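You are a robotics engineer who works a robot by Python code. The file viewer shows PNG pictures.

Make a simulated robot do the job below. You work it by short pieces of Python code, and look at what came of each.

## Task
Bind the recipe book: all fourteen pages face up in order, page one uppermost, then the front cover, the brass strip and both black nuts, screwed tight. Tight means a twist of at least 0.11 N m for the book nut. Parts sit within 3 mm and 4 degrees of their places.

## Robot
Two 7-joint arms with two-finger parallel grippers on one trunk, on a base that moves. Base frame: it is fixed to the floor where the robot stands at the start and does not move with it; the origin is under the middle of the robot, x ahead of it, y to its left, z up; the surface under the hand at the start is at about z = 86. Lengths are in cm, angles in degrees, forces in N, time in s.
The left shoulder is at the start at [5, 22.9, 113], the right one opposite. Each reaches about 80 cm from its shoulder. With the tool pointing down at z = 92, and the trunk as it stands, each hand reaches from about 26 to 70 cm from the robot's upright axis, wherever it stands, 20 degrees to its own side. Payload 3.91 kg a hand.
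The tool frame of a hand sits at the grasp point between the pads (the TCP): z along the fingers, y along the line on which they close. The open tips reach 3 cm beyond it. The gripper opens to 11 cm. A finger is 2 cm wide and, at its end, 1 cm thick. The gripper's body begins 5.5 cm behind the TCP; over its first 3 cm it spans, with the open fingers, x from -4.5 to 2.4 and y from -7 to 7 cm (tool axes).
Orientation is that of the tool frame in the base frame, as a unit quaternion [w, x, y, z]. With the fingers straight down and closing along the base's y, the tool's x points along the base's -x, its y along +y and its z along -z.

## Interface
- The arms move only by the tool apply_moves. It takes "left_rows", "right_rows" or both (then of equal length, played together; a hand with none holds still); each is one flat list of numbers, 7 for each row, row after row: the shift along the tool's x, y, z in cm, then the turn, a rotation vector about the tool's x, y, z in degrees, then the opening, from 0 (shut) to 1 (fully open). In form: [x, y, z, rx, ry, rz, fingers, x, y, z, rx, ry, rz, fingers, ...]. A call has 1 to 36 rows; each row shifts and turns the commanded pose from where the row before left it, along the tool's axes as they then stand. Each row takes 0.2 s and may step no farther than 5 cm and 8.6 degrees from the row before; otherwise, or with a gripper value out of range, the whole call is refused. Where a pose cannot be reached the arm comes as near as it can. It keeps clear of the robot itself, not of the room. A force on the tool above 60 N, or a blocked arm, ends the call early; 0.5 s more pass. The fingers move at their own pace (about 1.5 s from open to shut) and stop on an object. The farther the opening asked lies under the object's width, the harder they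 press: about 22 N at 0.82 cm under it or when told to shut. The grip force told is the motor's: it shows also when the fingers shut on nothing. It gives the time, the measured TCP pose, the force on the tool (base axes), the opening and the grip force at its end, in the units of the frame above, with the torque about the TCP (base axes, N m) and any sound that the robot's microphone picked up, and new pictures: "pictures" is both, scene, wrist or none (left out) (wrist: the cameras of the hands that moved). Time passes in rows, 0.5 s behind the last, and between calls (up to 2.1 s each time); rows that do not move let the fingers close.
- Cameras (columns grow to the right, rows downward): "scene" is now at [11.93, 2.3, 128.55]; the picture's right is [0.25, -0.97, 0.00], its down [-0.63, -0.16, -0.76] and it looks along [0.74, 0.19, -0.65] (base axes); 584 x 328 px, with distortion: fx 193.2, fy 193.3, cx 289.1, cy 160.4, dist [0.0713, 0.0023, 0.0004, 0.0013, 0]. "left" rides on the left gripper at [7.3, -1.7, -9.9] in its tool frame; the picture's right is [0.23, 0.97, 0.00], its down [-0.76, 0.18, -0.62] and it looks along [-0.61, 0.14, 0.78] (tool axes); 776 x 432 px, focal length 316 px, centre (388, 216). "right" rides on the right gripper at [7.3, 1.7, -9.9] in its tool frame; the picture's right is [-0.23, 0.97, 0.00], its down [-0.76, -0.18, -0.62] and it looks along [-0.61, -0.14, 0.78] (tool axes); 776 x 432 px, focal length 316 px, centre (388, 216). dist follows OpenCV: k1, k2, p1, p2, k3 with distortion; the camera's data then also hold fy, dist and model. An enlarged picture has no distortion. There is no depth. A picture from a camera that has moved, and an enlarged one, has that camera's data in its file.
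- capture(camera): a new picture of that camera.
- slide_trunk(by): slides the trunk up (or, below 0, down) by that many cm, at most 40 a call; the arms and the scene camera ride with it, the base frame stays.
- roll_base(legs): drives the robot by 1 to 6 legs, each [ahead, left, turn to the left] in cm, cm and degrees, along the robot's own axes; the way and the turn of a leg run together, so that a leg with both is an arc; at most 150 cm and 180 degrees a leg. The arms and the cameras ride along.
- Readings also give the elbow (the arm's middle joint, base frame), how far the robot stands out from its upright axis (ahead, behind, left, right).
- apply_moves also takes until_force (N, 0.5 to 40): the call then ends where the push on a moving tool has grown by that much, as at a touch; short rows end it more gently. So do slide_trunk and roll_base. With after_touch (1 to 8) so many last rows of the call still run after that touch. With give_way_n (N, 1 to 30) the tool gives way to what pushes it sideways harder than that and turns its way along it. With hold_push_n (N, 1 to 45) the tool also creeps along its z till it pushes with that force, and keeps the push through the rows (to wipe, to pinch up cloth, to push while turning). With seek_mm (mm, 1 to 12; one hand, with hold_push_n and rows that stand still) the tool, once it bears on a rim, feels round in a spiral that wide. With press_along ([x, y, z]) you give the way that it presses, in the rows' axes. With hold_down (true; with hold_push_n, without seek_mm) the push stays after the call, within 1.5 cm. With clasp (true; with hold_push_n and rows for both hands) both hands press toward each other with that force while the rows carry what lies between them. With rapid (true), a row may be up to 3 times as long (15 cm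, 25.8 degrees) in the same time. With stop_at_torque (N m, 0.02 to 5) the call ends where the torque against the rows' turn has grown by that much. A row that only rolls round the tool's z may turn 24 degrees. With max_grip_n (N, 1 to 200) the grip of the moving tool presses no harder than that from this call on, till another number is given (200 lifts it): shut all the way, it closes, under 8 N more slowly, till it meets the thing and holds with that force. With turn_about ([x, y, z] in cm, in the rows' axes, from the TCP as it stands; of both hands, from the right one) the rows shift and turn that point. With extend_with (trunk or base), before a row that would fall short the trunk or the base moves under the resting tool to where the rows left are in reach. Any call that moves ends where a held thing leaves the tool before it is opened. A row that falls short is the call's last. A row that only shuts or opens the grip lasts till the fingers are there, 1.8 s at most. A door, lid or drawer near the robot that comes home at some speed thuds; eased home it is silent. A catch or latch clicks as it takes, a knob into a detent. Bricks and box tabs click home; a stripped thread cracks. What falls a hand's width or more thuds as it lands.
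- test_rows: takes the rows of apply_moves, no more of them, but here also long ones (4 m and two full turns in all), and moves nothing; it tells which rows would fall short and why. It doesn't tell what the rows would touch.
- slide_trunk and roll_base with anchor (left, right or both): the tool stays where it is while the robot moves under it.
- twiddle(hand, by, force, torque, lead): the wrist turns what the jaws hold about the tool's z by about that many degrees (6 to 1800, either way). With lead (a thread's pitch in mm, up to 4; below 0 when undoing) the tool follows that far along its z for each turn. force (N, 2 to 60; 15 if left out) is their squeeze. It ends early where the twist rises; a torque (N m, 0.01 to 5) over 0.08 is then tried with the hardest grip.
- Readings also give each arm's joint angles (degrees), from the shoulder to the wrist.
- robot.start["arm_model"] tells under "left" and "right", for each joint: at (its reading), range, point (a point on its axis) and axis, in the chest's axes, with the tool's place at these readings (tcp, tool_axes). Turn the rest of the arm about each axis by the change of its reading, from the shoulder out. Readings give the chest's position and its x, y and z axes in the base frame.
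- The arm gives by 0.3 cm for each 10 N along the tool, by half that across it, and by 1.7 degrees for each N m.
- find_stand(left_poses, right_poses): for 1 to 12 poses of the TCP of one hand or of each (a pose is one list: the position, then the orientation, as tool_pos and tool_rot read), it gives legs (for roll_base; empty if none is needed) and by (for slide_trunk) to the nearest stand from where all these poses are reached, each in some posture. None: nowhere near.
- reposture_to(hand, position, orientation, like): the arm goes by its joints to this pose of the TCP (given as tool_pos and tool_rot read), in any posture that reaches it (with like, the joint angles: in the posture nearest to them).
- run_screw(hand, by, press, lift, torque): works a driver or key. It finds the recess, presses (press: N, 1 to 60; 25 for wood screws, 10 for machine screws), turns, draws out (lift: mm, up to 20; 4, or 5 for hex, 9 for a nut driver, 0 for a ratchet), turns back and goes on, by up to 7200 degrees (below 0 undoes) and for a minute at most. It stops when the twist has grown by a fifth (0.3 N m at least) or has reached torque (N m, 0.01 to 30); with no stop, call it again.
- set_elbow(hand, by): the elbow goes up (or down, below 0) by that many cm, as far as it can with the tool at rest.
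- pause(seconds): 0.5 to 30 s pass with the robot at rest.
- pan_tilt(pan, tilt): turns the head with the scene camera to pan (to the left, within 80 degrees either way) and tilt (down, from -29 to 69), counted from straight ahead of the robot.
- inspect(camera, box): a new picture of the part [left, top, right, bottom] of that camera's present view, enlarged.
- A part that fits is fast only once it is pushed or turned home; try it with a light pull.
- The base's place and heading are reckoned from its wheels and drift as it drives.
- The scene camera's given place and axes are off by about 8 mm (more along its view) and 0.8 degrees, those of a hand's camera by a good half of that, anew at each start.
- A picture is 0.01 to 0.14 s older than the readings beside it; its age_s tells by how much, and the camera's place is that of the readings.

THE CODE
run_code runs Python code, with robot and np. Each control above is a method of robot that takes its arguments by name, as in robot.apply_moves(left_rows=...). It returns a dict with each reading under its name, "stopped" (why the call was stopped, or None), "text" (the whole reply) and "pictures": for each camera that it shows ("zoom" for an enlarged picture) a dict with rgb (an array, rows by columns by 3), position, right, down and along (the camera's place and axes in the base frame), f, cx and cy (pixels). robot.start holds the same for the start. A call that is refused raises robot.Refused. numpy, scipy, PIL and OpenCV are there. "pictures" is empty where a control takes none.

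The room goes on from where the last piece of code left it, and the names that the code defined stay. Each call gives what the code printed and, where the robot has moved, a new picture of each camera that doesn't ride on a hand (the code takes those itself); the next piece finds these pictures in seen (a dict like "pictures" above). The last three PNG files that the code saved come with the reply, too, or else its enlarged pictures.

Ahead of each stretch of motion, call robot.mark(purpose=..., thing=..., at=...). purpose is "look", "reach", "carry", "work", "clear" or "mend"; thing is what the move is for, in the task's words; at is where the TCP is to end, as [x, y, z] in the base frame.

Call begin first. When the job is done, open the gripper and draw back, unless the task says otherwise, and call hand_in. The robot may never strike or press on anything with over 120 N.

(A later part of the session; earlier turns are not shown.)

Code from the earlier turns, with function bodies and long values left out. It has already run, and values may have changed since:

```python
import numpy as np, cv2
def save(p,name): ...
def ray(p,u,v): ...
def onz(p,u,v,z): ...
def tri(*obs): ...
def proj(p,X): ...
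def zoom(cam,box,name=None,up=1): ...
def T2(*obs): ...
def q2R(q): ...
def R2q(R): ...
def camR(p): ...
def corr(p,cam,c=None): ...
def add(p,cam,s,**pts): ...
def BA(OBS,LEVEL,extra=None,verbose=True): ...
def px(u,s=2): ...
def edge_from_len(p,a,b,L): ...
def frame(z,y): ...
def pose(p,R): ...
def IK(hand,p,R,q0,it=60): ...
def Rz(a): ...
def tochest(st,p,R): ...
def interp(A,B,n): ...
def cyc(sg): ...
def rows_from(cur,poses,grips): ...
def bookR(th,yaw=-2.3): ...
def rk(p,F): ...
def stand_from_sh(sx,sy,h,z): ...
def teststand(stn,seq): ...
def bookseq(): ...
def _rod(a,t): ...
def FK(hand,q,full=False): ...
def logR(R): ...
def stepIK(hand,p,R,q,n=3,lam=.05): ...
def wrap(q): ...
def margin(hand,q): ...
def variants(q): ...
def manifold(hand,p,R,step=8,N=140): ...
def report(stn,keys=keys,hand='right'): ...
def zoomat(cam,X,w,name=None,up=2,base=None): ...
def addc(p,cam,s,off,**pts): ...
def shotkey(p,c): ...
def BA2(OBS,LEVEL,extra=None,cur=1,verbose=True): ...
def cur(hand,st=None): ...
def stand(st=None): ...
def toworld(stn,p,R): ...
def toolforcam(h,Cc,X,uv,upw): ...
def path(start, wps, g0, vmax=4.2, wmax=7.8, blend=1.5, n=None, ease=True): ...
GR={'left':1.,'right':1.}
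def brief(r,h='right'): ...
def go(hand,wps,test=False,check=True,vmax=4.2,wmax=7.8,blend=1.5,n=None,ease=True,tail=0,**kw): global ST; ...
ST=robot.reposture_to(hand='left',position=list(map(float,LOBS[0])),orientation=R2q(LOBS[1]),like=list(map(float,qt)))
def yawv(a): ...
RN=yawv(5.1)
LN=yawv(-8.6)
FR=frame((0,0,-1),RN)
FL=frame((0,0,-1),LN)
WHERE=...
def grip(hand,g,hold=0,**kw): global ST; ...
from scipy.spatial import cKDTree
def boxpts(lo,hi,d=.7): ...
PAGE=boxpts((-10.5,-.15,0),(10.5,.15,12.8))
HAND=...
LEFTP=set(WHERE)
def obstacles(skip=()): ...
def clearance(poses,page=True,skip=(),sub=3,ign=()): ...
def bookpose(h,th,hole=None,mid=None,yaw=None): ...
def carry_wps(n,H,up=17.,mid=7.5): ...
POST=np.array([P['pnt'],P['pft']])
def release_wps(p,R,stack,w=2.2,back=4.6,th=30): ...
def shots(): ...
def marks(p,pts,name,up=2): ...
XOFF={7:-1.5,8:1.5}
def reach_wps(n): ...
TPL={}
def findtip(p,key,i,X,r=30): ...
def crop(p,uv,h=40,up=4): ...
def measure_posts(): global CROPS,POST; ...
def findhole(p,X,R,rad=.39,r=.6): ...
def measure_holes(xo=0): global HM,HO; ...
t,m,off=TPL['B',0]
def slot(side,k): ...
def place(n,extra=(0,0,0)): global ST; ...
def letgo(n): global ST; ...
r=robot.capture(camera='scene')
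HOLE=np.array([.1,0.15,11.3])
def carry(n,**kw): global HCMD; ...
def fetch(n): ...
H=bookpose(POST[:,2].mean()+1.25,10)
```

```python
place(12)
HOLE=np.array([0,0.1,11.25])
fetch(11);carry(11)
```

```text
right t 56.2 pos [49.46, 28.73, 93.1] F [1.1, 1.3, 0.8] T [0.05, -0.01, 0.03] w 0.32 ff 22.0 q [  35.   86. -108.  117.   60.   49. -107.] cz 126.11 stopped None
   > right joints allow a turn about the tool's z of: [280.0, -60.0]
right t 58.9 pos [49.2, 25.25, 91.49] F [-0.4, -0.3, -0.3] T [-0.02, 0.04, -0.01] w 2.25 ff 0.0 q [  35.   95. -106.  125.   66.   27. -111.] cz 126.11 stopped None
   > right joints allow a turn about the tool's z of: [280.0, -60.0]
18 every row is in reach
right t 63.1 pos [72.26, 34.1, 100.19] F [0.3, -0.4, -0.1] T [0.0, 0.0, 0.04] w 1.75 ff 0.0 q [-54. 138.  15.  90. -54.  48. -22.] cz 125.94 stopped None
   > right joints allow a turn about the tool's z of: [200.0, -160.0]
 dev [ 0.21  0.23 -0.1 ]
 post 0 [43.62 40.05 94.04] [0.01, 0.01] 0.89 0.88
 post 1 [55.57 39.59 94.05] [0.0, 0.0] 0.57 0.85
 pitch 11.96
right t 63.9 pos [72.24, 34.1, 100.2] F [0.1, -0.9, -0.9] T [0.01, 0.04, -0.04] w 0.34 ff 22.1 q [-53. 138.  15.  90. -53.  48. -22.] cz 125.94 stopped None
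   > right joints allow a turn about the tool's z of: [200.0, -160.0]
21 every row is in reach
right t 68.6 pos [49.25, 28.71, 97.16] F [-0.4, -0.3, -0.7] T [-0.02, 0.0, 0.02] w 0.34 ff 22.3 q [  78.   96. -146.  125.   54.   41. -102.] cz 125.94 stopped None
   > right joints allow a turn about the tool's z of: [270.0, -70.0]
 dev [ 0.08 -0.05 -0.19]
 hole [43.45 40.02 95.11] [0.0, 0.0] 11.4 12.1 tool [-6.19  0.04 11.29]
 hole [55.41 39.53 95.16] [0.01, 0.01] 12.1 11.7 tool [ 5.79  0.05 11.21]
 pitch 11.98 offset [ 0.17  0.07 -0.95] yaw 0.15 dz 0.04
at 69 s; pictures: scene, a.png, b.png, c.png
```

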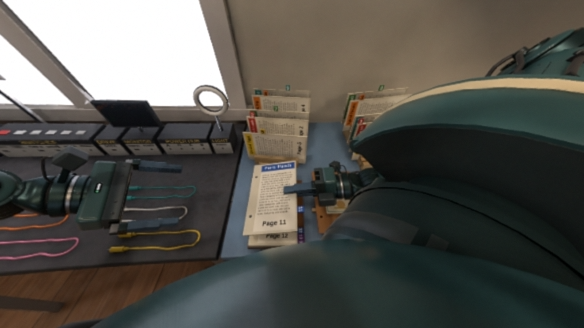

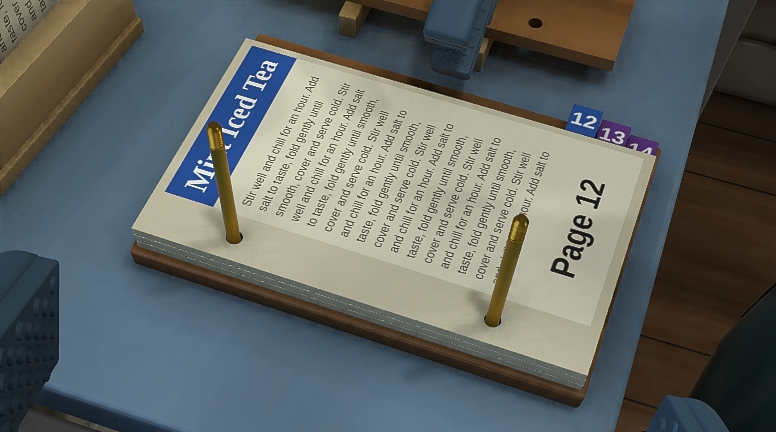

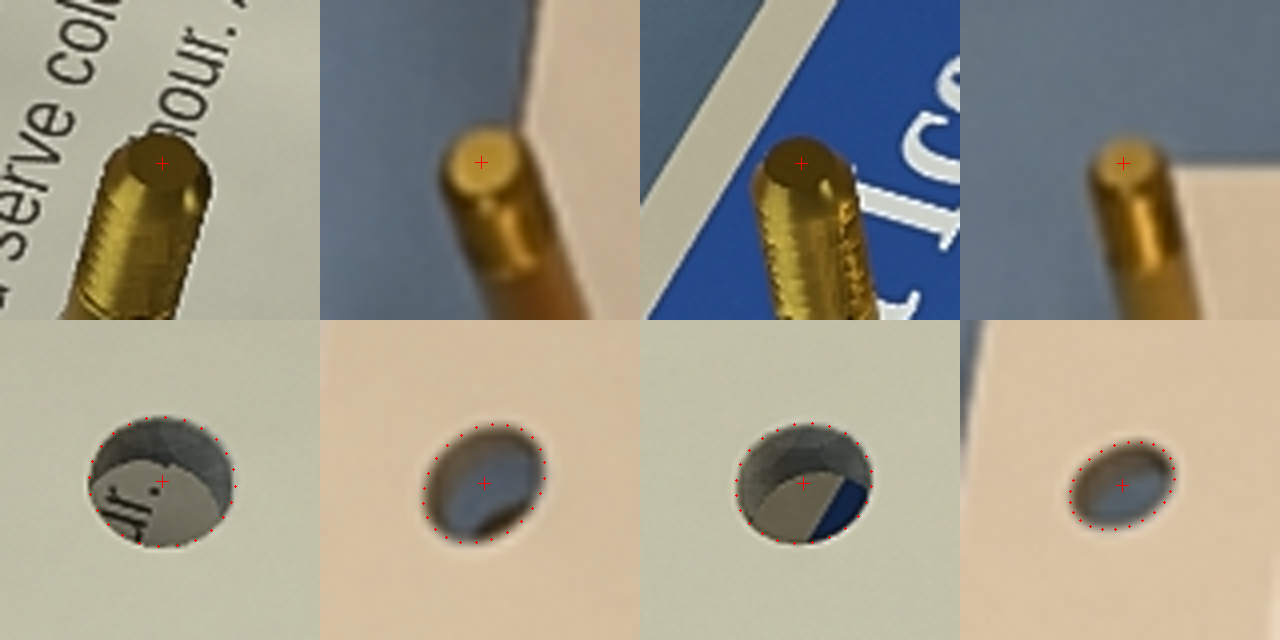

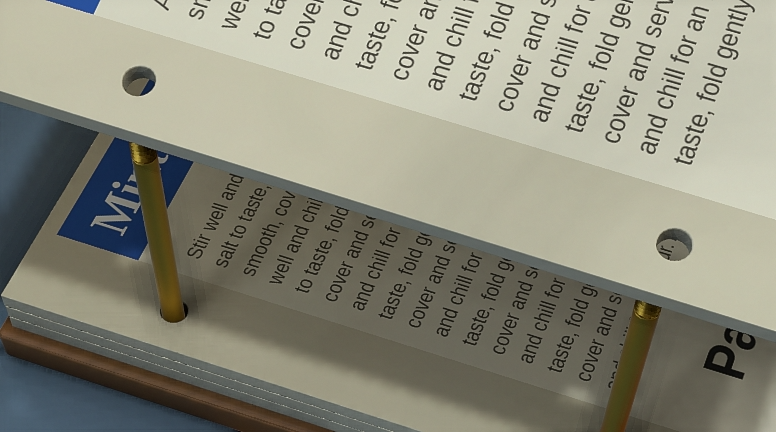

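```python
place(11)
HOLE=np.array([-.1,0.1,11.25])
fetch(10);carry(10,up=16,mid=7)
```

```text
right t 71.1 pos [49.23, 28.7, 93.21] F [0.8, 0.7, -0.7] T [-0.03, 0.0, -0.02] w 0.34 ff 21.9 q [  60.   85. -135.  118.   62.   51. -108.] cz 125.84 stopped None
   > right joints allow a turn about the tool's z of: [280.0, -60.0]
right t 73.5 pos [49.02, 25.29, 91.78] F [-0.2, -0.3, 0.4] T [0.04, 0.0, 0.02] w 2.24 ff 0.0 q [  51.   96. -122.  125.   63.   26. -109.] cz 126.18 stopped None
   > right joints allow a turn about the tool's z of: [280.0, -60.0]
19 every row is in reach
right t 77.9 pos [74.65, -2.41, 101.79] F [-0.6, -0.3, -0.1] T [0.02, -0.04, 0.03] w 1.73 ff 0.1 q [ -4. 119. -52.  83. -40.  48. -92.] cz 126.04 stopped None
   > right joints allow a turn about the tool's z of: [320.0, -90.0]
 dev [-0.    0.04 -0.24]
 post 0 [43.62 40.05 94.05] [0.0, 0.0] 0.77 0.79
 post 1 [55.57 39.56 94.03] [0.02, 0.02] 0.56 0.89
 pitch 11.95
right t 78.6 pos [74.65, -2.41, 101.8] F [-0.2, 0.6, -0.2] T [-0.02, 0.01, 0.03] w 0.36 ff 21.8 q [ -4. 119. -52.  83. -40.  48. -92.] cz 126.04 stopped None
   > right joints allow a turn about the tool's z of: [320.0, -90.0]
22 every row is in reach
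right t 83.7 pos [49.26, 28.6, 97.59] F [0.0, -1.4, -0.3] T [-0.05, 0.02, -0.01] w 0.36 ff 22.0 q [  36.   94. -106.  125.   58.   45. -104.] cz 126.01 stopped None
   > right joints allow a turn about the tool's z of: [270.0, -60.0]
 dev [ 0.02 -0.15  0.25]
 hole [43.7  39.81 95.43] [0.01, 0.01] 11.3 11.1 tool [-6.    0.21 11.2 ]
 hole [55.66 39.33 95.36] [0.01, 0.01] 11.7 11.3 tool [ 5.98  0.22 11.2 ]
 pitch 11.98 offset [-0.08  0.26 -1.2 ] yaw -0.06 dz -0.07
at 84 s; pictures: scene, a.png, b.png, c.png
```

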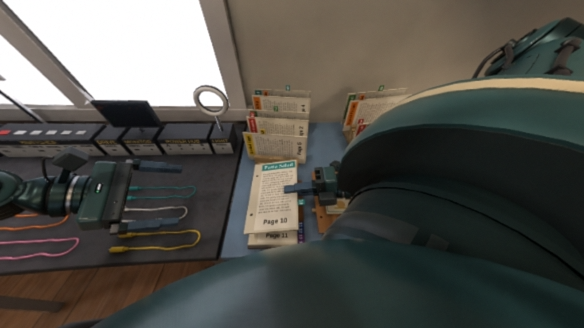

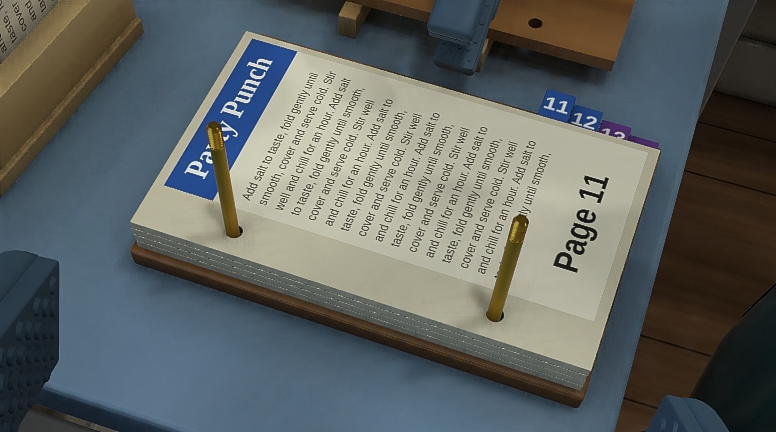

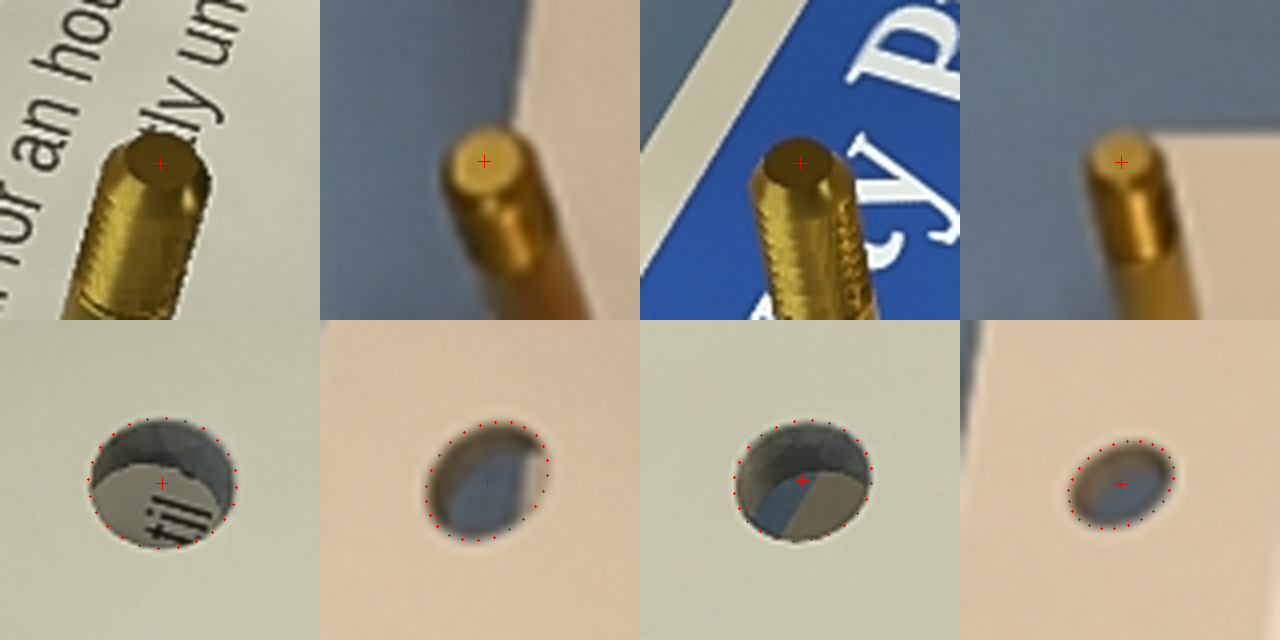

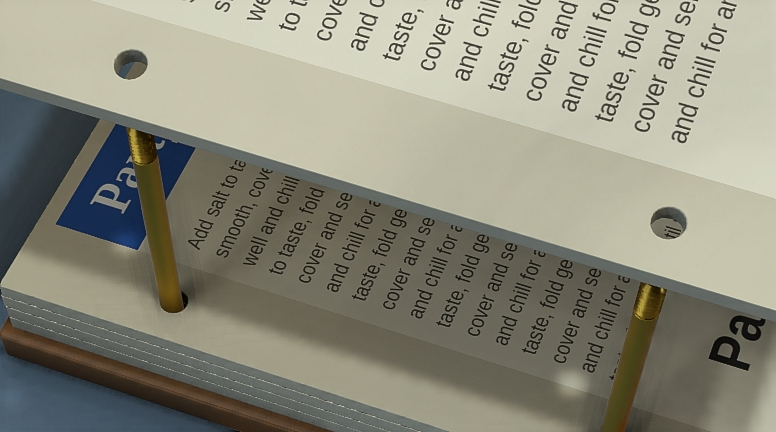

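```python
A=corr(zoom('left',[280,60,400,150],'c.png',2),'left')
bl=np.array([POST[1][0]+4.5,POST[1][1]+1.0,0])
print([(z,(proj(A,bl+[0,0,z])*2).round()) for z in np.arange(86.6,88.5,.3)])
```

```text
[(np.float64(86.6), array([422., 493.])), (np.float64(86.89999999999999), array([416., 476.])), (np.float64(87.19999999999999), array([411., 459.])), (np.float64(87.49999999999999), array([405., 442.])), (np.float64(87.79999999999998), array([399., 425.])), (np.float64(88.09999999999998), array([392., 407.])), (np.float64(88.39999999999998), array([386., 389.]))]
at 84 s; pictures: c.png
```

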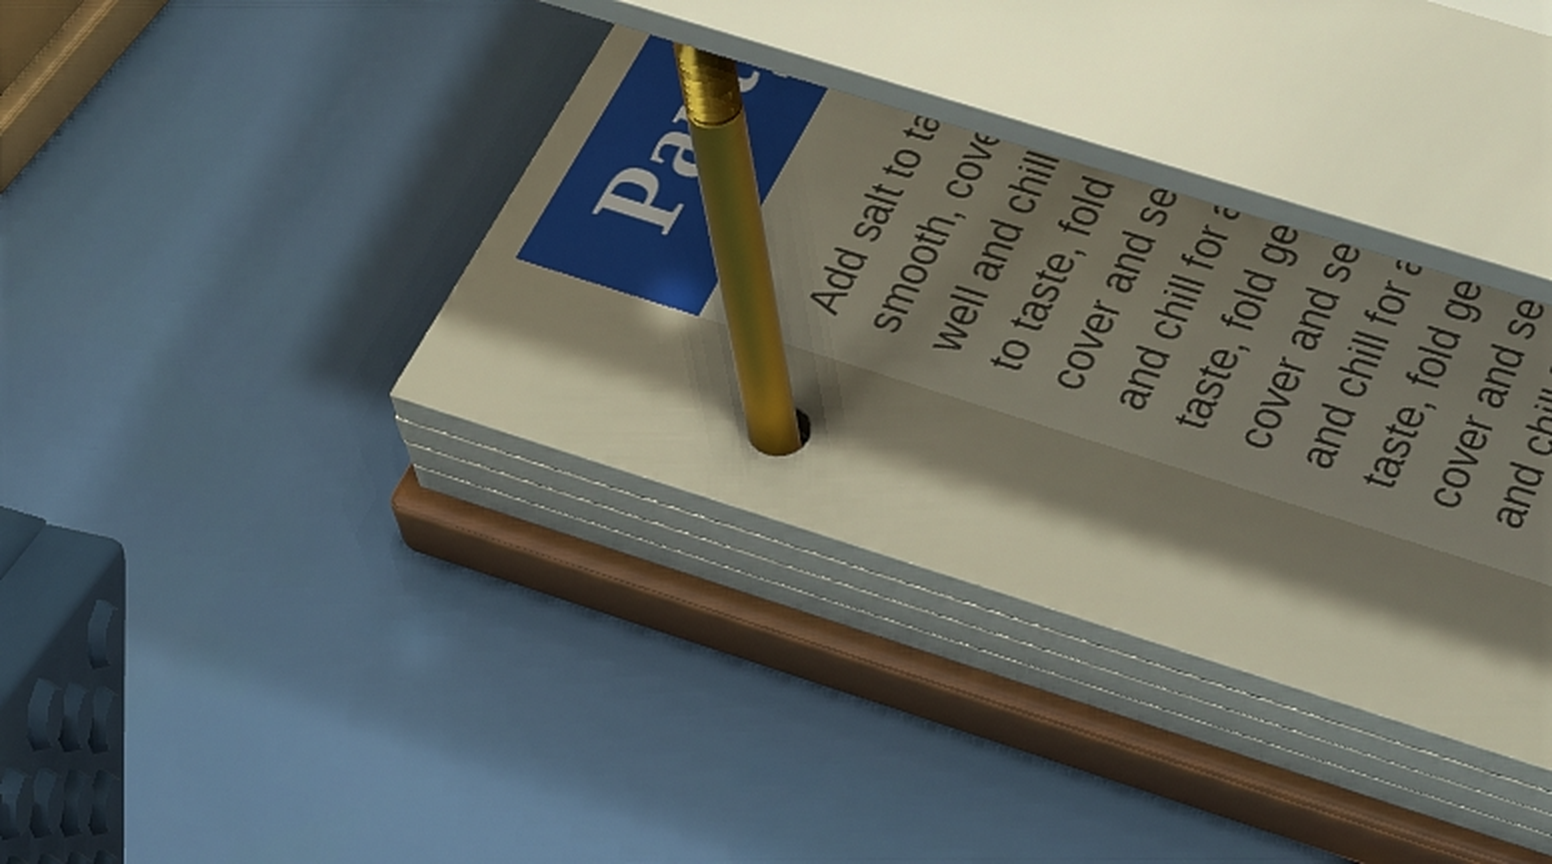

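```python
def STK(n): return 86.85+.4*(14-n)
def place(n,extra=(0,0,0)):
    global ST
    dl,dy=HM;dl=dl+extra;p,R=cur('right');gap=-dl[2]
    hm=HO.mean(0);M=Rz(dy if abs(dy)>.25 else 0);p1=hm+M@(p-hm)+[dl[0],dl[1],0];R1=M@R
    zend=max(93.0,STK(n)+3.05)
    robot.mark(purpose='carry',thing=f'page {n}',at=[float(p1[0]),float(p1[1]),zend])
    z1=p[2]-gap+.5;zs=[z1,z1-.3,z1-.65]
    while zs[-1]>zend+.01: zs.append(max(zend,zs[-1]-.5))
    ps=[(np.array([p1[0],p1[1],z]),R1) for z in zs];rows=rows_from((p,R),ps,0.)
    t=robot.test_rows(right_rows=rows)['text']
    if 'every row' not in t: raise RuntimeError(t)
    ST=robot.apply_moves(right_rows=rows,until_force=4);brief(ST)
    if ST['stopped'] or abs(ST['right_tool_pos'][2]-zend)>.4 or np.linalg.norm(ST['right_wrist_force'])>5: raise RuntimeError('not down')
    letgo(n)
def letgo(n):
    global ST
    p,R=cur('right');w=release_wps(p,R,STK(n),back=4.2,th=30 if n>9 else 22)
    robot.mark(purpose='clear',thing=f'page {n}',at=list(map(float,w[-1][0])))
    ps,g=path((p,R),w,.2,vmax=1.6,wmax=5.5,blend=1)
    rows=[0,0,0,0,0,0,.2]+rows_from((p,R),ps,g)
    t=robot.test_rows(right_rows=rows)['text']
    if 'every row' not in t: raise RuntimeError(t)
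    ST=robot.apply_moves(right_rows=rows);GR['right']=.2;brief(ST)
    zoom('left',[250,15,550,183],'a.png')
place(10)
w=reach_wps(9);ps=go('right',w,test=True);print(clearance([cur('right')]+ps,page=False))
s,F=slot(*WHERE[9]);H=bookpose(95.3,10)
print(robot.test_rows(right_rows=rows_from(cur('right'),ps+[(s+[0,0,8],F),(s+[0,0,15.5],F),((s+H[0])/2+[-1,-3,15],interp((s,F),H,2)[0][1]),H],.1))['text'])
```

```text
right t 86.2 pos [49.18, 28.9, 92.86] F [-0.4, -0.1, 0.1] T [0.01, -0.02, -0.01] w 0.36 ff 21.8 q [  33.   85. -107.  117.   60.   49. -107.] cz 126.01 stopped None
   > right joints allow a turn about the tool's z of: [280.0, -60.0]
right t 88.7 pos [48.98, 25.48, 92.29] F [-0.2, 0.6, -0.1] T [-0.01, 0.01, -0.01] w 2.24 ff 0.0 q [  34.   96. -105.  127.   67.   27. -113.] cz 126.01 stopped None
   > right joints allow a turn about the tool's z of: [280.0, -60.0]
18 every row is in reach
{('hand', 'cover'): (3.1, 0.3), ('hand', 'wall'): (2.7, 18.0), ('hand', 'p9'): (0.2, 17.6), ('hand', 'p4'): (0.4, 17.6)}
right hand would fall short: row 17, 18 (row 17: joint 1, 2 at its end (1 is at the shoulder); short by 1.7 cm and 0.0 degrees; another posture of the arm reaches the last pose; with extend_with the robot looks for a place from which the rows are in reach)
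at 89 s; pictures: scene, a.png
```

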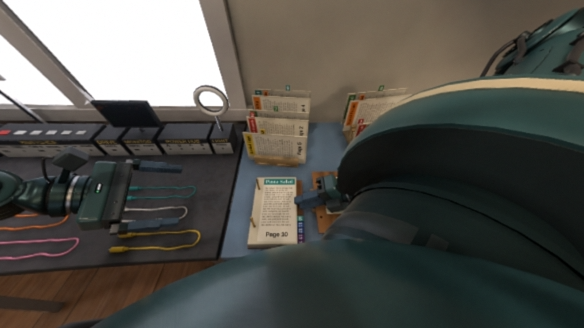

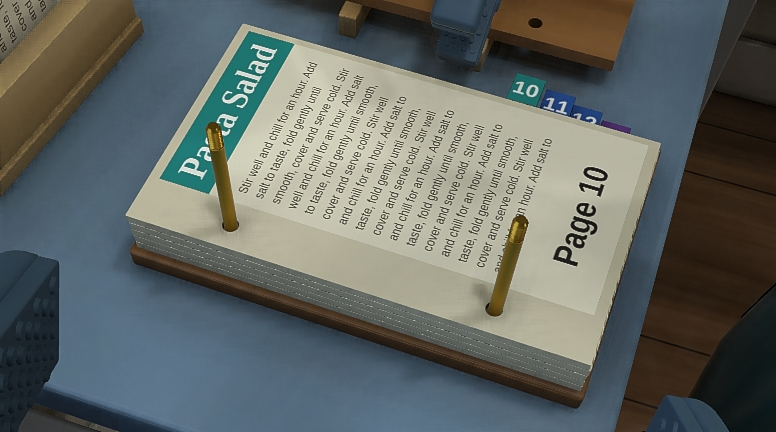

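```python
zoom('left',[400,20,540,98],'a.png')
qn=np.array(ST['right_joint angles'])
m=manifold('right',*tochest(stand(),s+[0,0,9],F),step=12)
for x in m:
    if x[0]>10 and x[1][5]>0: print(round(x[0]),x[1].round(),toworld(stand(),x[2],np.eye(3))[0].round())
p,R=cur('right')
for dy,dz in ((-2,107),(-8,107),(-14,107),(-8,112),(4,110),(8,112)):
    w=reach_wps(9);w[1][0][1]+=dy+2;w[1][0][2]=dz
    ps,g=path((p,R),w,.2)
    print(dy,dz,robot.test_rows(right_rows=rows_from((p,R),ps,g))['text'][:110],'|',robot.test_rows(right_rows=rows_from((p,R),ps+[(s+[0,0,8],F),(s+[0,0,15.5],F),((s+H[0])/2+[-1,-3,15],interp((s,F),H,2)[0][1]),H],.1))['text'][:110])
```

```text
12 [ 90.  10.  70.  41. 105. 103. -86.] [ 57.  32. 127.]
15 [ 93.   9.  78.  41.  97. 100. -87.] [ 57.  32. 128.]
18 [ 96.   8.  86.  41.  89.  97. -87.] [ 57.  32. 129.]
21 [ 99.   8.  94.  41.  81.  94. -86.] [ 57.  32. 131.]
24 [102.   9. 101.  41.  73.  91. -86.] [ 57.  32. 132.]
27 [105.  10. 109.  41.  64.  88. -85.] [ 57.  32. 133.]
30 [108.  11. 117.  41.  56.  85. -83.] [ 57.  31. 134.]
23 [110.  12. 124.  41.  48.  83. -81.] [ 57.  30. 135.]
15 [112.  14. 132.  41.  40.  81. -79.] [ 57.  29. 136.]
12 [ 113.   44. -135.   41.  -58.   86.  -48.] [ 61.  17. 134.]
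21 [ 111.   45. -126.   41.  -65.   88.  -47.] [ 61.  16. 133.]
25 [ 108.   47. -117.   41.  -72.   90.  -46.] [ 61.  16. 132.]
22 [ 104.   48. -108.   41.  -78.   93.  -46.] [ 61.  16. 131.]
20 [101.  48. -99.  41. -85.  95. -45.] [ 62.  16. 130.]
18 [ 97.  48. -90.  41. -91.  97. -45.] [ 62.  16. 129.]
15 [ 94.  48. -81.  41. -98. 100. -45.] [ 62.  16. 128.]
13 [  90.   48.  -72.   41. -104.  102.  -46.] [ 62.  16. 127.]
10 [  87.   47.  -63.   41. -111.  105.  -47.] [ 62.  16. 126.]
-2 107 every row is in reach | right hand would fall short: row 17, 18 (row 17: joint 1, 2 at its end (1 is at the shoulder); short by 1.7 cm
-8 107 every row is in reach | right hand would fall short: row 17, 18 (row 17: joint 1, 2 at its end (1 is at the shoulder); short by 1.7 cm
-14 107 every row is in reach | right hand would fall short: row 17, 18 (row 17: joint 1, 2 at its end (1 is at the shoulder); short by 1.7 cm
-8 112 every row is in reach | right hand would fall short: row 17, 18 (row 17: joint 1, 2 at its end (1 is at the shoulder); short by 1.7 cm
4 110 every row is in reach | right hand would fall short: row 17, 18 (row 17: joint 1, 2 at its end (1 is at the shoulder); short by 1.8 cm
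8 112 right hand would fall short: row 17, 18 (row 17: joint 1, 2 at its end (1 is at the shoulder); short by 1.0 cm | right hand would fall short: row 17, 18 (row 17: joint 1, 2 at its end (1 is at the shoulder); short by 1.8 cm
at 89 s; pictures: scene, a.png
```

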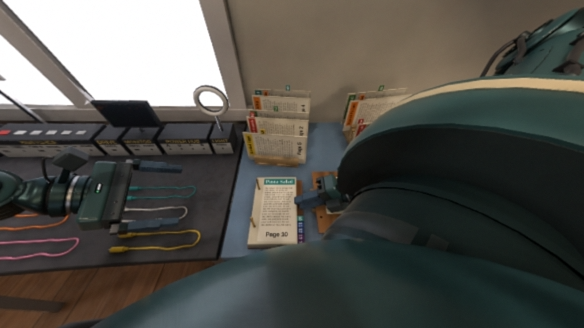

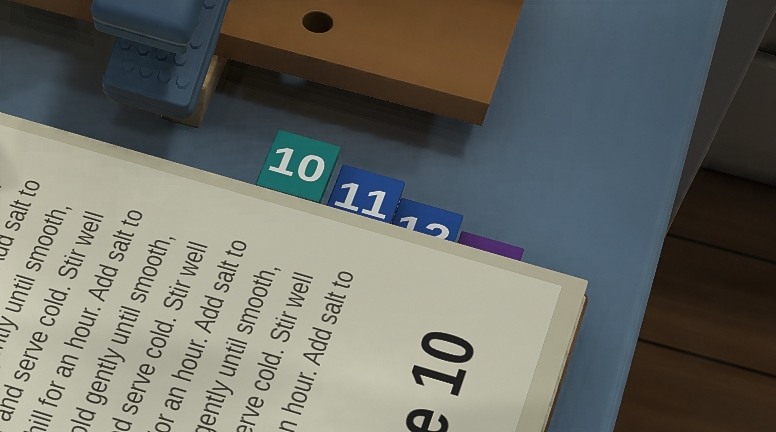

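```python
w=reach_wps(9);ps,g=path((p,R),w,.2)
for up in (4,8,12,15.5):
    print(up,robot.test_rows(right_rows=rows_from((p,R),ps+[(s+[0,0,z],F) for z in np.arange(3.8,up+.5,3.8)],.1))['text'][:130])
def jpath(hand,q0,q1,n=14):
    return [toworld(stand(),*FK(hand,np.array(q0)+(np.array(q1)-q0)*t)) for t in np.linspace(0,1,n)]
q1=[x[1] for x in m if abs(x[1][0]-108)<1.5 and x[1][2]<0 and x[1][5]>0][0]
jp=jpath('right',qn,q1)
for a,b in jp: print(a.round(1),b[:,2])
print(clearance(jp,page=False))
for dz in (0,15.5):
  mm=manifold('right',*tochest(stand(),s+[0,0,dz],F),step=6)
  print(dz,[(round(x[0]),x[1].round()) for x in mm if x[1][0]<0 and x[0]>0 and x[1][5]>0])
```

```text
4 right hand would fall short: row 17, 18 (row 17: joint 1, 2 at its end (1 is at the shoulder); short by 1.7 cm and 0.0 degrees; an
8 right hand would fall short: row 17, 18 (row 17: joint 1, 2 at its end (1 is at the shoulder); short by 1.7 cm and 0.0 degrees; an
12 right hand would fall short: row 17, 18 (row 17: joint 1, 2 at its end (1 is at the shoulder); short by 1.7 cm and 0.0 degrees; an
15.5 right hand would fall short: row 17, 18 (row 17: joint 1, 2 at its end (1 is at the shoulder); short by 1.7 cm and 0.0 degrees; an
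[49.2 25.6 92.2] [ 0.04  0.87 -0.5 ]
[52.2 27.9 92.7] [ 0.02  0.92 -0.38]
[54.5 30.2 93.5] [-0.05  0.96 -0.28]
[56.4 32.2 94.4] [-0.14  0.97 -0.21]
[58.  33.9 95.1] [-0.26  0.95 -0.19]
[59.5 35.2 95.6] [-0.38  0.9  -0.21]
[61.4 36.2 95.9] [-0.48  0.83 -0.28]
[63.7 36.8 96.2] [-0.54  0.75 -0.39]
[66.7 37.1 96.8] [-0.56  0.64 -0.52]
[70.4 36.9 98. ] [-0.53  0.53 -0.67]
[ 74.6  36.4 100.1] [-0.44  0.4  -0.8 ]
[ 79.   35.3 103.3] [-0.31  0.27 -0.91]
[ 83.3  33.8 107.9] [-0.16  0.14 -0.98]
[ 86.9  31.6 113.7] [-0.  0. -1.]
{('hand', 'cover'): (1.5, 2.0), ('hand', 'p5'): (0.1, 9.0), ('hand', 'p6'): (3.0, 3.3), ('hand', 'p2'): (0.0, 7.0), ('hand', 'posts'): (2.8, 4.6), ('hand', 'rackL'): (1.1, 5.6), ('hand', 'p7'): (0.0, 8.0), ('hand', 'p4'): (0.2, 10.0), ('hand', 'p9'): (0.3, 10.6), ('hand', 'wall'): (2.7, 13.0)}
0 []
15.5 [(0, array([-66., 138.,  57.,  32., -67.,  97., -50.])), (1, array([-65., 139.,  53.,  32., -63.,  96., -51.])), (2, array([-64., 140.,  48.,  32., -60.,  95., -51.])), (3, array([-63., 140.,  44.,  32., -56.,  94., -52.])), (4, array([-62., 141.,  39.,  32., -52.,  93., -53.])), (5, array([-61., 142.,  35.,  32., -48.,  92., -53.])), (4, array([-60., 143.,  31.,  32., -45.,  91., -54.])), (3, array([-59., 144.,  26.,  32., -41.,  90., -55.])), (2, array([-59., 145.,  22.,  32., -37.,  90., -56.])), (1, array([-58., 146.,  18.,  32., -33.,  89., -57.]))]
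at 89 s; pictures: scene
```

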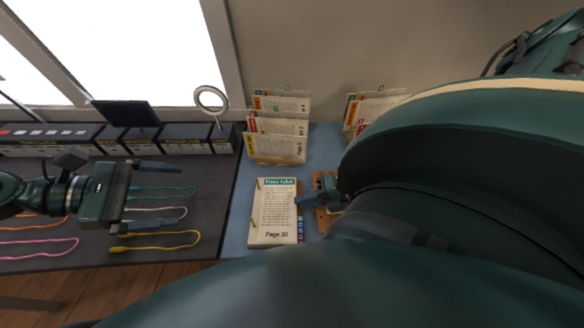

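```python
for off,th in (([2,-3,13],40),([4,-6,14],50),([6,-8,16],60)):
    T=(p+off,bookR(th));q=qn.copy()
    for a in interp((p,R),T,6): q,e,mg,el=IK('right',*tochest(stand(),*a),q)
    for tz in (9,12):
        mm=manifold('right',*tochest(stand(),s+[0,0,tz],F),step=6)
        q1=min([x[1] for x in mm if x[0]>15 and x[1][2]<0 and x[1][5]>0],key=lambda v:abs(v[0]-105))
        jp=jpath('right',q,q1);print(off,tz,q.round(),q1.round(),clearance(jp,page=False),min(a[2] for a,b in jp))
    print(robot.test_rows(right_rows=rows_from((p,R),interp((p,R),T,5),.1))['text'])
```

```text
[2, -3, 13] 9 [ 15. 131. -74. 144.  48.  23. -75.] [ 104.   48. -108.   41.  -78.   93.  -46.] {('hand', 'p5'): (0.0, 7.6), ('hand', 'p1'): (1.9, 6.0), ('hand', 'p2'): (0.1, 9.3), ('hand', 'p6'): (3.8, 5.3), ('hand', 'p7'): (0.1, 9.3), ('hand', 'p3'): (3.7, 7.3), ('hand', 'p4'): (0.0, 9.3), ('hand', 'p9'): (0.4, 10.6), ('hand', 'wall'): (2.7, 13.0)} 99.44921089493288
[2, -3, 13] 12 [ 15. 131. -74. 144.  48.  23. -75.] [ 104.   47. -100.   38.  -85.   98.  -47.] {('hand', 'p5'): (0.1, 7.0), ('hand', 'p1'): (3.1, 5.3), ('hand', 'p2'): (0.1, 9.3), ('hand', 'p7'): (0.1, 8.0), ('hand', 'p4'): (0.2, 9.3), ('hand', 'p9'): (0.7, 10.3), ('hand', 'wall'): (2.7, 13.0)} 101.46215579023259
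every row is in reach
[4, -6, 14] 9 [ 10. 140. -68. 141.  35.  24. -56.] [ 104.   48. -108.   41.  -78.   93.  -46.] {('hand', 'p5'): (0.1, 6.3), ('hand', 'p1'): (1.5, 6.0), ('hand', 'p6'): (1.8, 5.3), ('hand', 'p4'): (0.1, 9.3), ('hand', 'p2'): (0.1, 7.6), ('hand', 'p7'): (0.1, 10.3), ('hand', 'p3'): (3.5, 7.6), ('hand', 'p9'): (0.2, 10.3), ('hand', 'rackL'): (2.8, 9.0), ('hand', 'wall'): (2.7, 13.0)} 98.77707006664043
[4, -6, 14] 12 [ 10. 140. -68. 141.  35.  24. -56.] [ 104.   47. -100.   38.  -85.   98.  -47.] {('hand', 'p5'): (0.1, 7.0), ('hand', 'p1'): (1.6, 5.6), ('hand', 'p6'): (3.2, 5.0), ('hand', 'p2'): (0.1, 9.0), ('hand', 'p7'): (0.1, 8.3), ('hand', 'p4'): (0.1, 8.6), ('hand', 'p9'): (0.3, 10.0), ('hand', 'wall'): (2.7, 13.0)} 100.78585473685679
every row is in reach
[6, -8, 16] 9 [  9. 147. -61. 139.  13.  25. -28.] [ 104.   48. -108.   41.  -78.   93.  -46.] {('hand', 'p1'): (0.2, 5.6), ('hand', 'p6'): (2.2, 5.0), ('hand', 'p5'): (1.0, 6.6), ('hand', 'p2'): (0.1, 8.6), ('hand', 'p3'): (1.6, 8.0), ('hand', 'p4'): (0.1, 10.6), ('hand', 'p9'): (0.1, 10.3), ('hand', 'p7'): (0.1, 8.6), ('hand', 'p8'): (3.3, 8.3), ('hand', 'rackL'): (2.2, 9.3), ('hand', 'wall'): (2.7, 13.0)} 98.68840115220937
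[6, -8, 16] 12 [  9. 147. -61. 139.  13.  25. -28.] [ 104.   47. -100.   38.  -85.   98.  -47.] {('hand', 'p1'): (0.9, 5.6), ('hand', 'p6'): (3.6, 5.0), ('hand', 'p5'): (2.0, 6.6), ('hand', 'p2'): (0.1, 7.3), ('hand', 'p3'): (1.9, 7.6), ('hand', 'p7'): (0.1, 9.6), ('hand', 'p9'): (0.2, 9.3), ('hand', 'p4'): (0.1, 10.0), ('hand', 'p8'): (2.7, 8.0), ('hand', 'rackL'): (3.9, 8.6), ('hand', 'wall'): (2.7, 13.0)} 100.73970788250244
every row is in reach
at 89 s; pictures: scene
```

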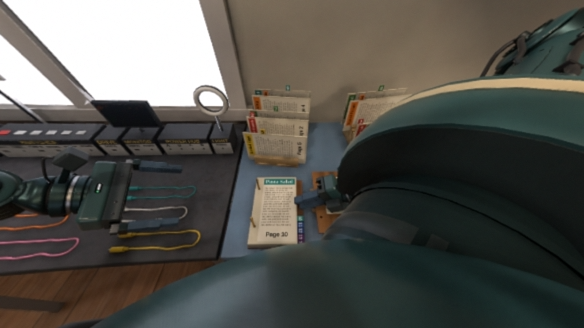

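```python
for dz in (2,3,4,5):
    sh=lambda L:[(a+[0,0,dz],b) for a,b in L]
    seq=[(p,R)]+ps[2::2]+[ps[-1]]+[(s+[0,0,8],F),(s+[0,0,16],F),((s+H[0])/2+[-1,-3,15],interp((s,F),H,2)[0][1]),(H[0]+[0,0,4],H[1]),H,(H[0]-[0,0,4.4],H[1]),((49.3,29.5,92.5),bookR(22)),((49.3,25.3,92.5),bookR(22)),((49.3,24.3,97.5),bookR(22))]
    s8,F8=slot('R',6)
    seq+=[((68,10,110),interp((p,R),(s8,F8),2)[0][1]),(s8+[0,0,10],F8),(s8,F8),(s8+[0,0,16],F8)]
    print(dz,robot.test_rows(right_rows=rows_from((p,R),sh(seq),.1))['text'][:150])
    mm=manifold('right',*tochest(stand(),s+[0,0,dz],F),step=6)
    print('   ',max([(round(x[0]),list(x[1].round())) for x in mm if x[1][0]<0 and x[1][5]>0]))
```

```text
Traceback (most recent call last):
  File "code45", line 7, in <module>
    print(dz,robot.test_rows(right_rows=rows_from((p,R),sh(seq),.1))['text'][:150])
                                                        ~~^^^^^
  File "code45", line 3, in <lambda>
    sh=lambda L:[(a+[0,0,dz],b) for a,b in L]
                  ~^~~~~~~~~
TypeError: can only concatenate tuple (not "list") to tuple
at 89 s; pictures: none, as the robot has not moved
```

```python
for dz in (2,3,4,5):
    sh=lambda L:[(np.array(a)+[0,0,dz],b) for a,b in L]
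    seq=[(p,R)]+ps[2::2]+[ps[-1]]+[(s+[0,0,8],F),(s+[0,0,16],F),((s+H[0])/2+[-1,-3,15],interp((s,F),H,2)[0][1]),(H[0]+[0,0,4],H[1]),H,(H[0]-[0,0,4.4],H[1]),((49.3,29.5,92.5),bookR(22)),((49.3,25.3,92.5),bookR(22)),((49.3,24.3,97.5),bookR(22))]
    s8,F8=slot('R',6)
    seq+=[((68,10,110),interp((p,R),(s8,F8),2)[0][1]),(s8+[0,0,10],F8),(s8,F8),(s8+[0,0,16],F8)]
    print(dz,robot.test_rows(right_rows=rows_from((p,R),sh(seq),.1))['text'][:150])
    mm=manifold('right',*tochest(stand(),s+[0,0,dz],F),step=6)
    print('   ',max([(round(x[0]),x[1].round().tolist()) for x in mm if x[1][0]<0 and x[1][5]>0]))
```

```text
2 right hand would fall short: row 10 (row 10: joint 1, 2 at its end (1 is at the shoulder); short by 2.1 cm and 0.0 degrees; another posture of the arm
    (0, [-66.0, 147.0, 5.0, 43.0, -18.0, 69.0, -59.0])
3 every row is in reach
    (1, [-65.0, 146.0, 9.0, 43.0, -23.0, 70.0, -58.0])
4 right hand would fall short: row 12 (row 12: joint 1, 2 at its end (1 is at the shoulder); short by 0.9 cm and 0.0 degrees; another posture of the arm
    (2, [-64.0, 144.0, 13.0, 43.0, -28.0, 72.0, -56.0])
5 right hand would fall short: row 12 (row 12: joint 1, 2 at its end (1 is at the shoulder); short by 1.9 cm and 0.0 degrees; another posture of the arm
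    (2, [-64.0, 144.0, 13.0, 43.0, -29.0, 73.0, -56.0])
at 89 s; pictures: scene
```

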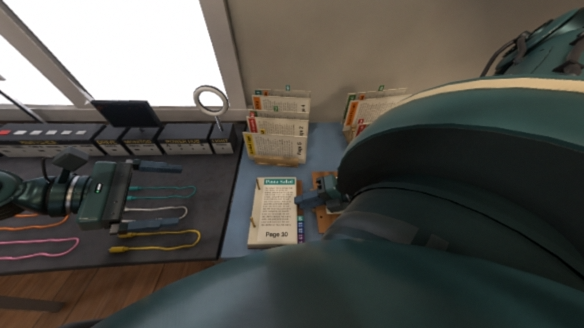

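```python
for n,xo in ((9,-4.2),(9,-5.5),(9,-7),(4,0),(4,-3),(4,-4.5)):
    XOFF[n]=xo;w=reach_wps(n);ps,g=path((p,R),w,.2);s1=w[-1][0];H=bookpose(95.3,10,hole=HOLE-[xo,0,0])
    seq=ps+[(s1+[0,0,8],F),(s1+[0,0,16],F),((s1+H[0])/2+[-1,-3,15],interp((s1,F),H,2)[0][1]),(H[0]+[0,0,4],H[1]),H,(H[0]-[0,0,4.4],H[1]),(H[0]+[0,.7,-4.8],bookR(22)),(H[0]+[0,-3.5,-4.8],bookR(22))]
    print(n,xo,robot.test_rows(right_rows=rows_from((p,R),seq,.1))['text'][:150])
    mm=manifold('right',*tochest(stand(),s1,F),step=6)
    print('   ',max([(round(x[0]),x[1].round().tolist()) for x in mm if x[1][0]<0 and x[1][5]>0]))
```

```text
9 -4.2 every row is in reach
    (4, [-62.0, 143.0, 1.0, 52.0, -19.0, 63.0, -62.0])
9 -5.5 every row is in reach
    (5, [-61.0, 141.0, 1.0, 54.0, -22.0, 62.0, -61.0])
9 -7 every row is in reach
    (7, [-59.0, 140.0, -2.0, 56.0, -21.0, 61.0, -63.0])
4 0 every row is in reach
    (3, [-62.0, 144.0, 9.0, 57.0, -27.0, 61.0, -52.0])
4 -3 every row is in reach
    (7, [-59.0, 139.0, 9.0, 62.0, -33.0, 59.0, -51.0])
4 -4.5 every row is in reach
    (9, [-56.0, 138.0, 6.0, 64.0, -33.0, 58.0, -52.0])
at 89 s; pictures: scene
```

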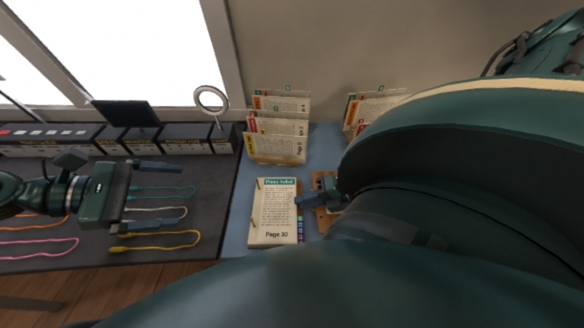

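```python
XOFF[9]=-4.4;XOFF[4]=-2.
PAGE0=PAGE.copy()
def carry(n,**kw):
    global HCMD,PAGE
    H=bookpose(POST[:,2].mean()+1.25,10,hole=HOLE-[XOFF.get(n,0),0,0]);HCMD=H
    w=carry_wps(n,H,**kw);ps=go('right',w,test=True)
    cl=clearance([cur('right')]+ps,skip=(n,),xo=XOFF.get(n,0))
    bad={k:v for k,v in cl.items() if v[0]<1.8 and v[1]>4.2 and k[1]!='posts'}
    if bad: raise RuntimeError(str(cl))
    robot.mark(purpose='carry',thing=f'page {n}',at=list(map(float,H[0])))
    go('right',w,tail=2);LEFTP.discard(n);print(' dev',cur('right')[0]-H[0]);measure_holes(XOFF.get(n,0))
def clearance(poses,page=True,skip=(),sub=3,ign=(),xo=0):
    O=obstacles(skip);T={k:cKDTree(v) for k,v in O.items() if k not in ign};res={}
    fine=[]
    for a,b in zip(poses[:-1],poses[1:]): fine+=interp(a,b,sub)
    for i,(p,R) in enumerate(fine):
        for nm,S in (('hand',HAND),('page',PAGE-[xo,0,0]))[:2 if page else 1]:
            X=p+S@R.T
            for k,t in T.items():
                d=t.query(X,distance_upper_bound=4)[0].min()
                if d<res.get((nm,k),(4,))[0]: res[(nm,k)]=(round(float(d),1),round(i/sub+.3,1))
    return res
fetch(9);carry(9,up=15.5,mid=7)
```

```text
18 every row is in reach
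right t 92.9 pos [86.17, 27.22, 104.57] F [0.2, 0.8, 0.4] T [0.02, -0.01, -0.03] w 1.73 ff 0.1 q [-64. 138.  13.  50. -32.  66. -57.] cz 125.95 stopped None
   > right joints allow a turn about the tool's z of: [230.0, -120.0]
 dev [-0.05 -0.05 -0.16]
 post 0 [43.63 40.1  94.04] [0.01, 0.01] 0.8 0.78
 post 1 [55.57 39.6  94.01] [0.03, 0.03] 0.56 0.78
 pitch 11.96
right t 93.7 pos [86.13, 27.1, 104.5] F [1.5, -1.1, 0.7] T [0.01, -0.07, -0.01] w 0.34 ff 22.2 q [-64. 138.  13.  50. -32.  66. -57.] cz 125.95 stopped None
   > right joints allow a turn about the tool's z of: [230.0, -120.0]
20 every row is in reach
Traceback (most recent call last):
  File "code48", line 24, in <module>
    fetch(9);carry(9,up=15.5,mid=7)
             ~~~~~^^^^^^^^^^^^^^^^^
  File "code48", line 10, in carry
    if bad: raise RuntimeError(str(cl))
            ^^^^^^^^^^^^^^^^^^^^^^^^^^^
RuntimeError: {('hand', 'p4'): (0.4, 0.3), ('hand', 'wall'): (3.4, 0.3), ('page', 'p4'): (1.3, 4.6), ('page', 'rackL'): (0.1, 1.3), ('page', 'p7'): (3.1, 6.6), ('page', 'p2'): (3.8, 7.0), ('page', 'posts'): (1.2, 20.0)}
at 94 s; pictures: scene, 277_zoom.png, 278_zoom.png
```

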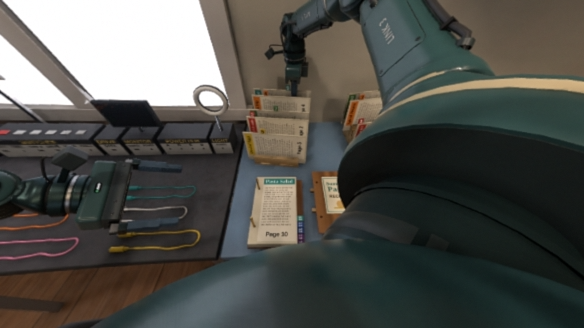

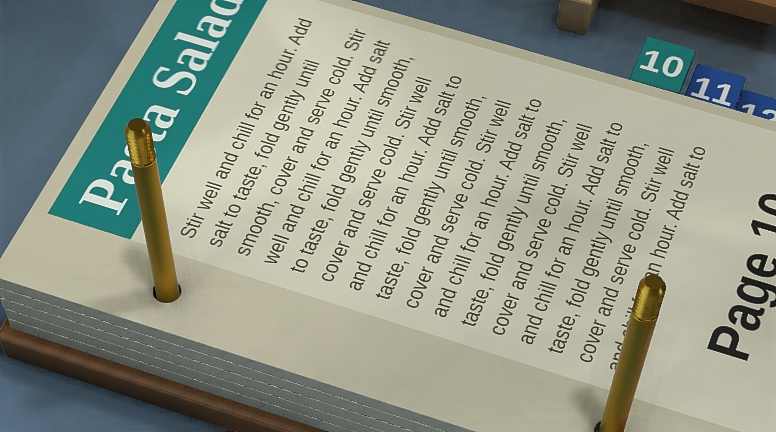

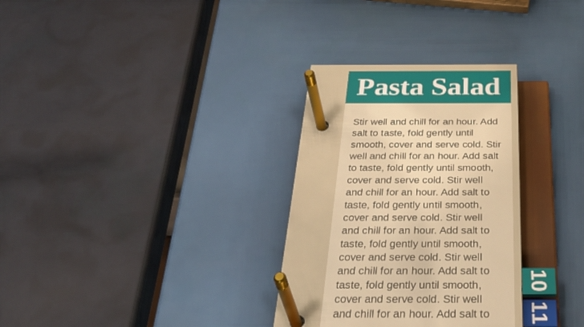

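```python
carry(9,up=17.3,mid=8)
```

```text
21 every row is in reach
right t 98.4 pos [44.91, 28.92, 97.4] F [-0.5, -1.0, -0.1] T [-0.04, 0.02, -0.01] w 0.33 ff 22.0 q [  64.   92. -140.  130.   63.   45. -116.] cz 125.99 stopped None
   > right joints allow a turn about the tool's z of: [280.0, -50.0]
 dev [ 0.06 -0.06  0.08]
 hole [44.   40.02 95.35] [0.0, 0.0] 11.8 11.7 tool [-1.32  0.11 11.25]
 hole [55.97 39.52 95.31] [0.01, 0.01] 11.2 11.3 tool [10.66  0.16 11.2 ]
 pitch 11.98 offset [-0.39  0.1  -1.16] yaw 0.04 dz -0.03
at 98 s; pictures: scene, b.png, c.png
```

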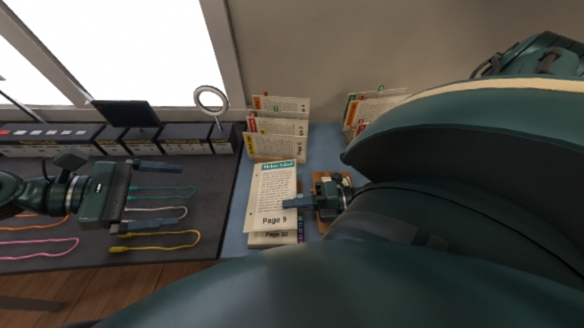

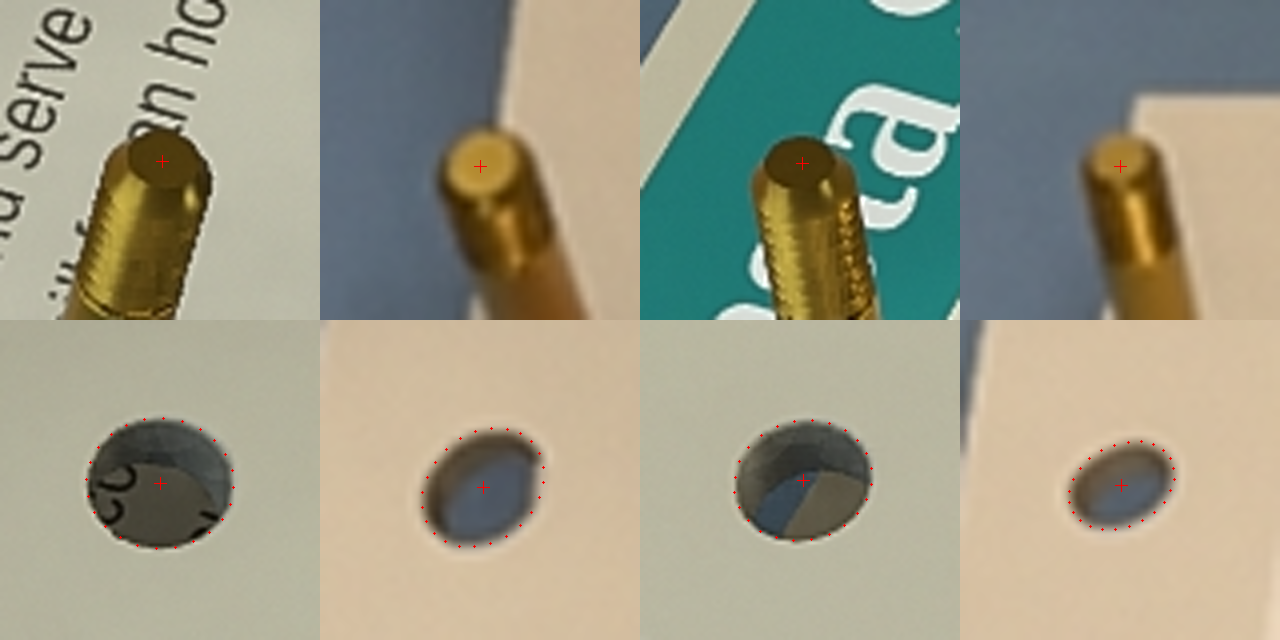

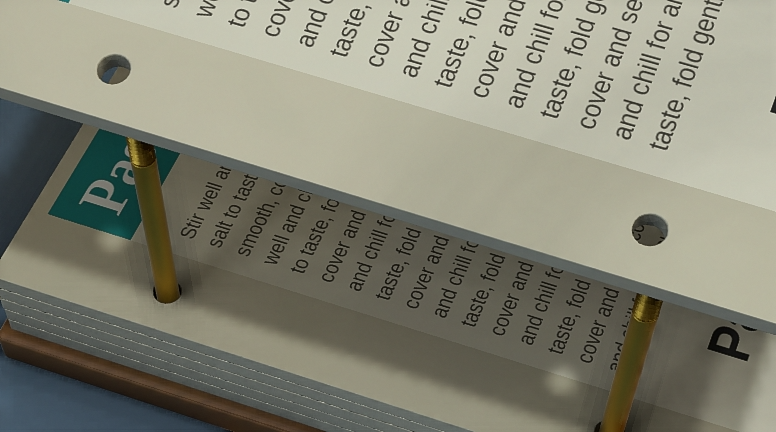

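```python
place(9)
HOLE=np.array([0.05,0.12,11.22])
fetch(8);carry(8,up=17,mid=8)
```

```text
right t 100.9 pos [44.57, 29.17, 93.19] F [0.3, 1.0, -0.1] T [0.0, 0.03, -0.02] w 0.33 ff 22.1 q [  44.   82. -125.  122.   67.   52. -120.] cz 125.98 stopped None
   > right joints allow a turn about the tool's z of: [290.0, -50.0]
right t 102.9 pos [44.55, 25.31, 92.49] F [-0.4, -0.6, -0.7] T [-0.01, 0.0, 0.0] w 2.22 ff 0.2 q [  44.   92. -125.  127.   67.   40. -120.] cz 125.98 stopped None
   > right joints allow a turn about the tool's z of: [290.0, -50.0]
20 every row is in reach
right t 107.5 pos [83.34, 0.21, 104.63] F [-0.7, 0.9, 0.0] T [0.0, 0.01, 0.02] w 1.74 ff 0.2 q [-32. 115. -20.  57. -37.  64. -94.] cz 126.03 stopped None
   > right joints allow a turn about the tool's z of: [300.0, -80.0]
 dev [-0.15  0.37 -0.07]
 post 0 [43.62 40.16 94.03] [0.01, 0.01] 0.76 0.73
 post 1 [55.58 39.65 94.04] [0.0, 0.0] 0.58 0.73
 pitch 11.97
right t 108.5 pos [83.39, 0.22, 104.62] F [1.6, -0.1, 0.4] T [0.03, -0.14, 0.09] w 0.38 ff 22.1 q [-31. 115. -21.  58. -38.  63. -94.] cz 126.03 stopped None
   > right joints allow a turn about the tool's z of: [300.0, -80.0]
22 every row is in reach
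right t 113.6 pos [50.6, 28.73, 97.41] F [-0.2, 0.0, -0.9] T [-0.05, -0.01, -0.02] w 0.34 ff 22.4 q [  35.   93. -103.  124.   57.   44. -101.] cz 125.97 stopped None
   > right joints allow a turn about the tool's z of: [270.0, -70.0]
 dev [ 0.02 -0.09  0.06]
 hole [43.62 40.18 95.26] [0.01, 0.01] 12.2 11.7 tool [-7.47  0.2  11.34]
 hole [55.58 39.55 95.22] [0.01, 0.01] 12.5 11.0 tool [ 4.51  0.21 11.24]
 pitch 11.98 offset [-0.    0.07 -1.06] yaw 0.63 dz -0.04
at 114 s; pictures: scene, a.png, b.png, c.png
```

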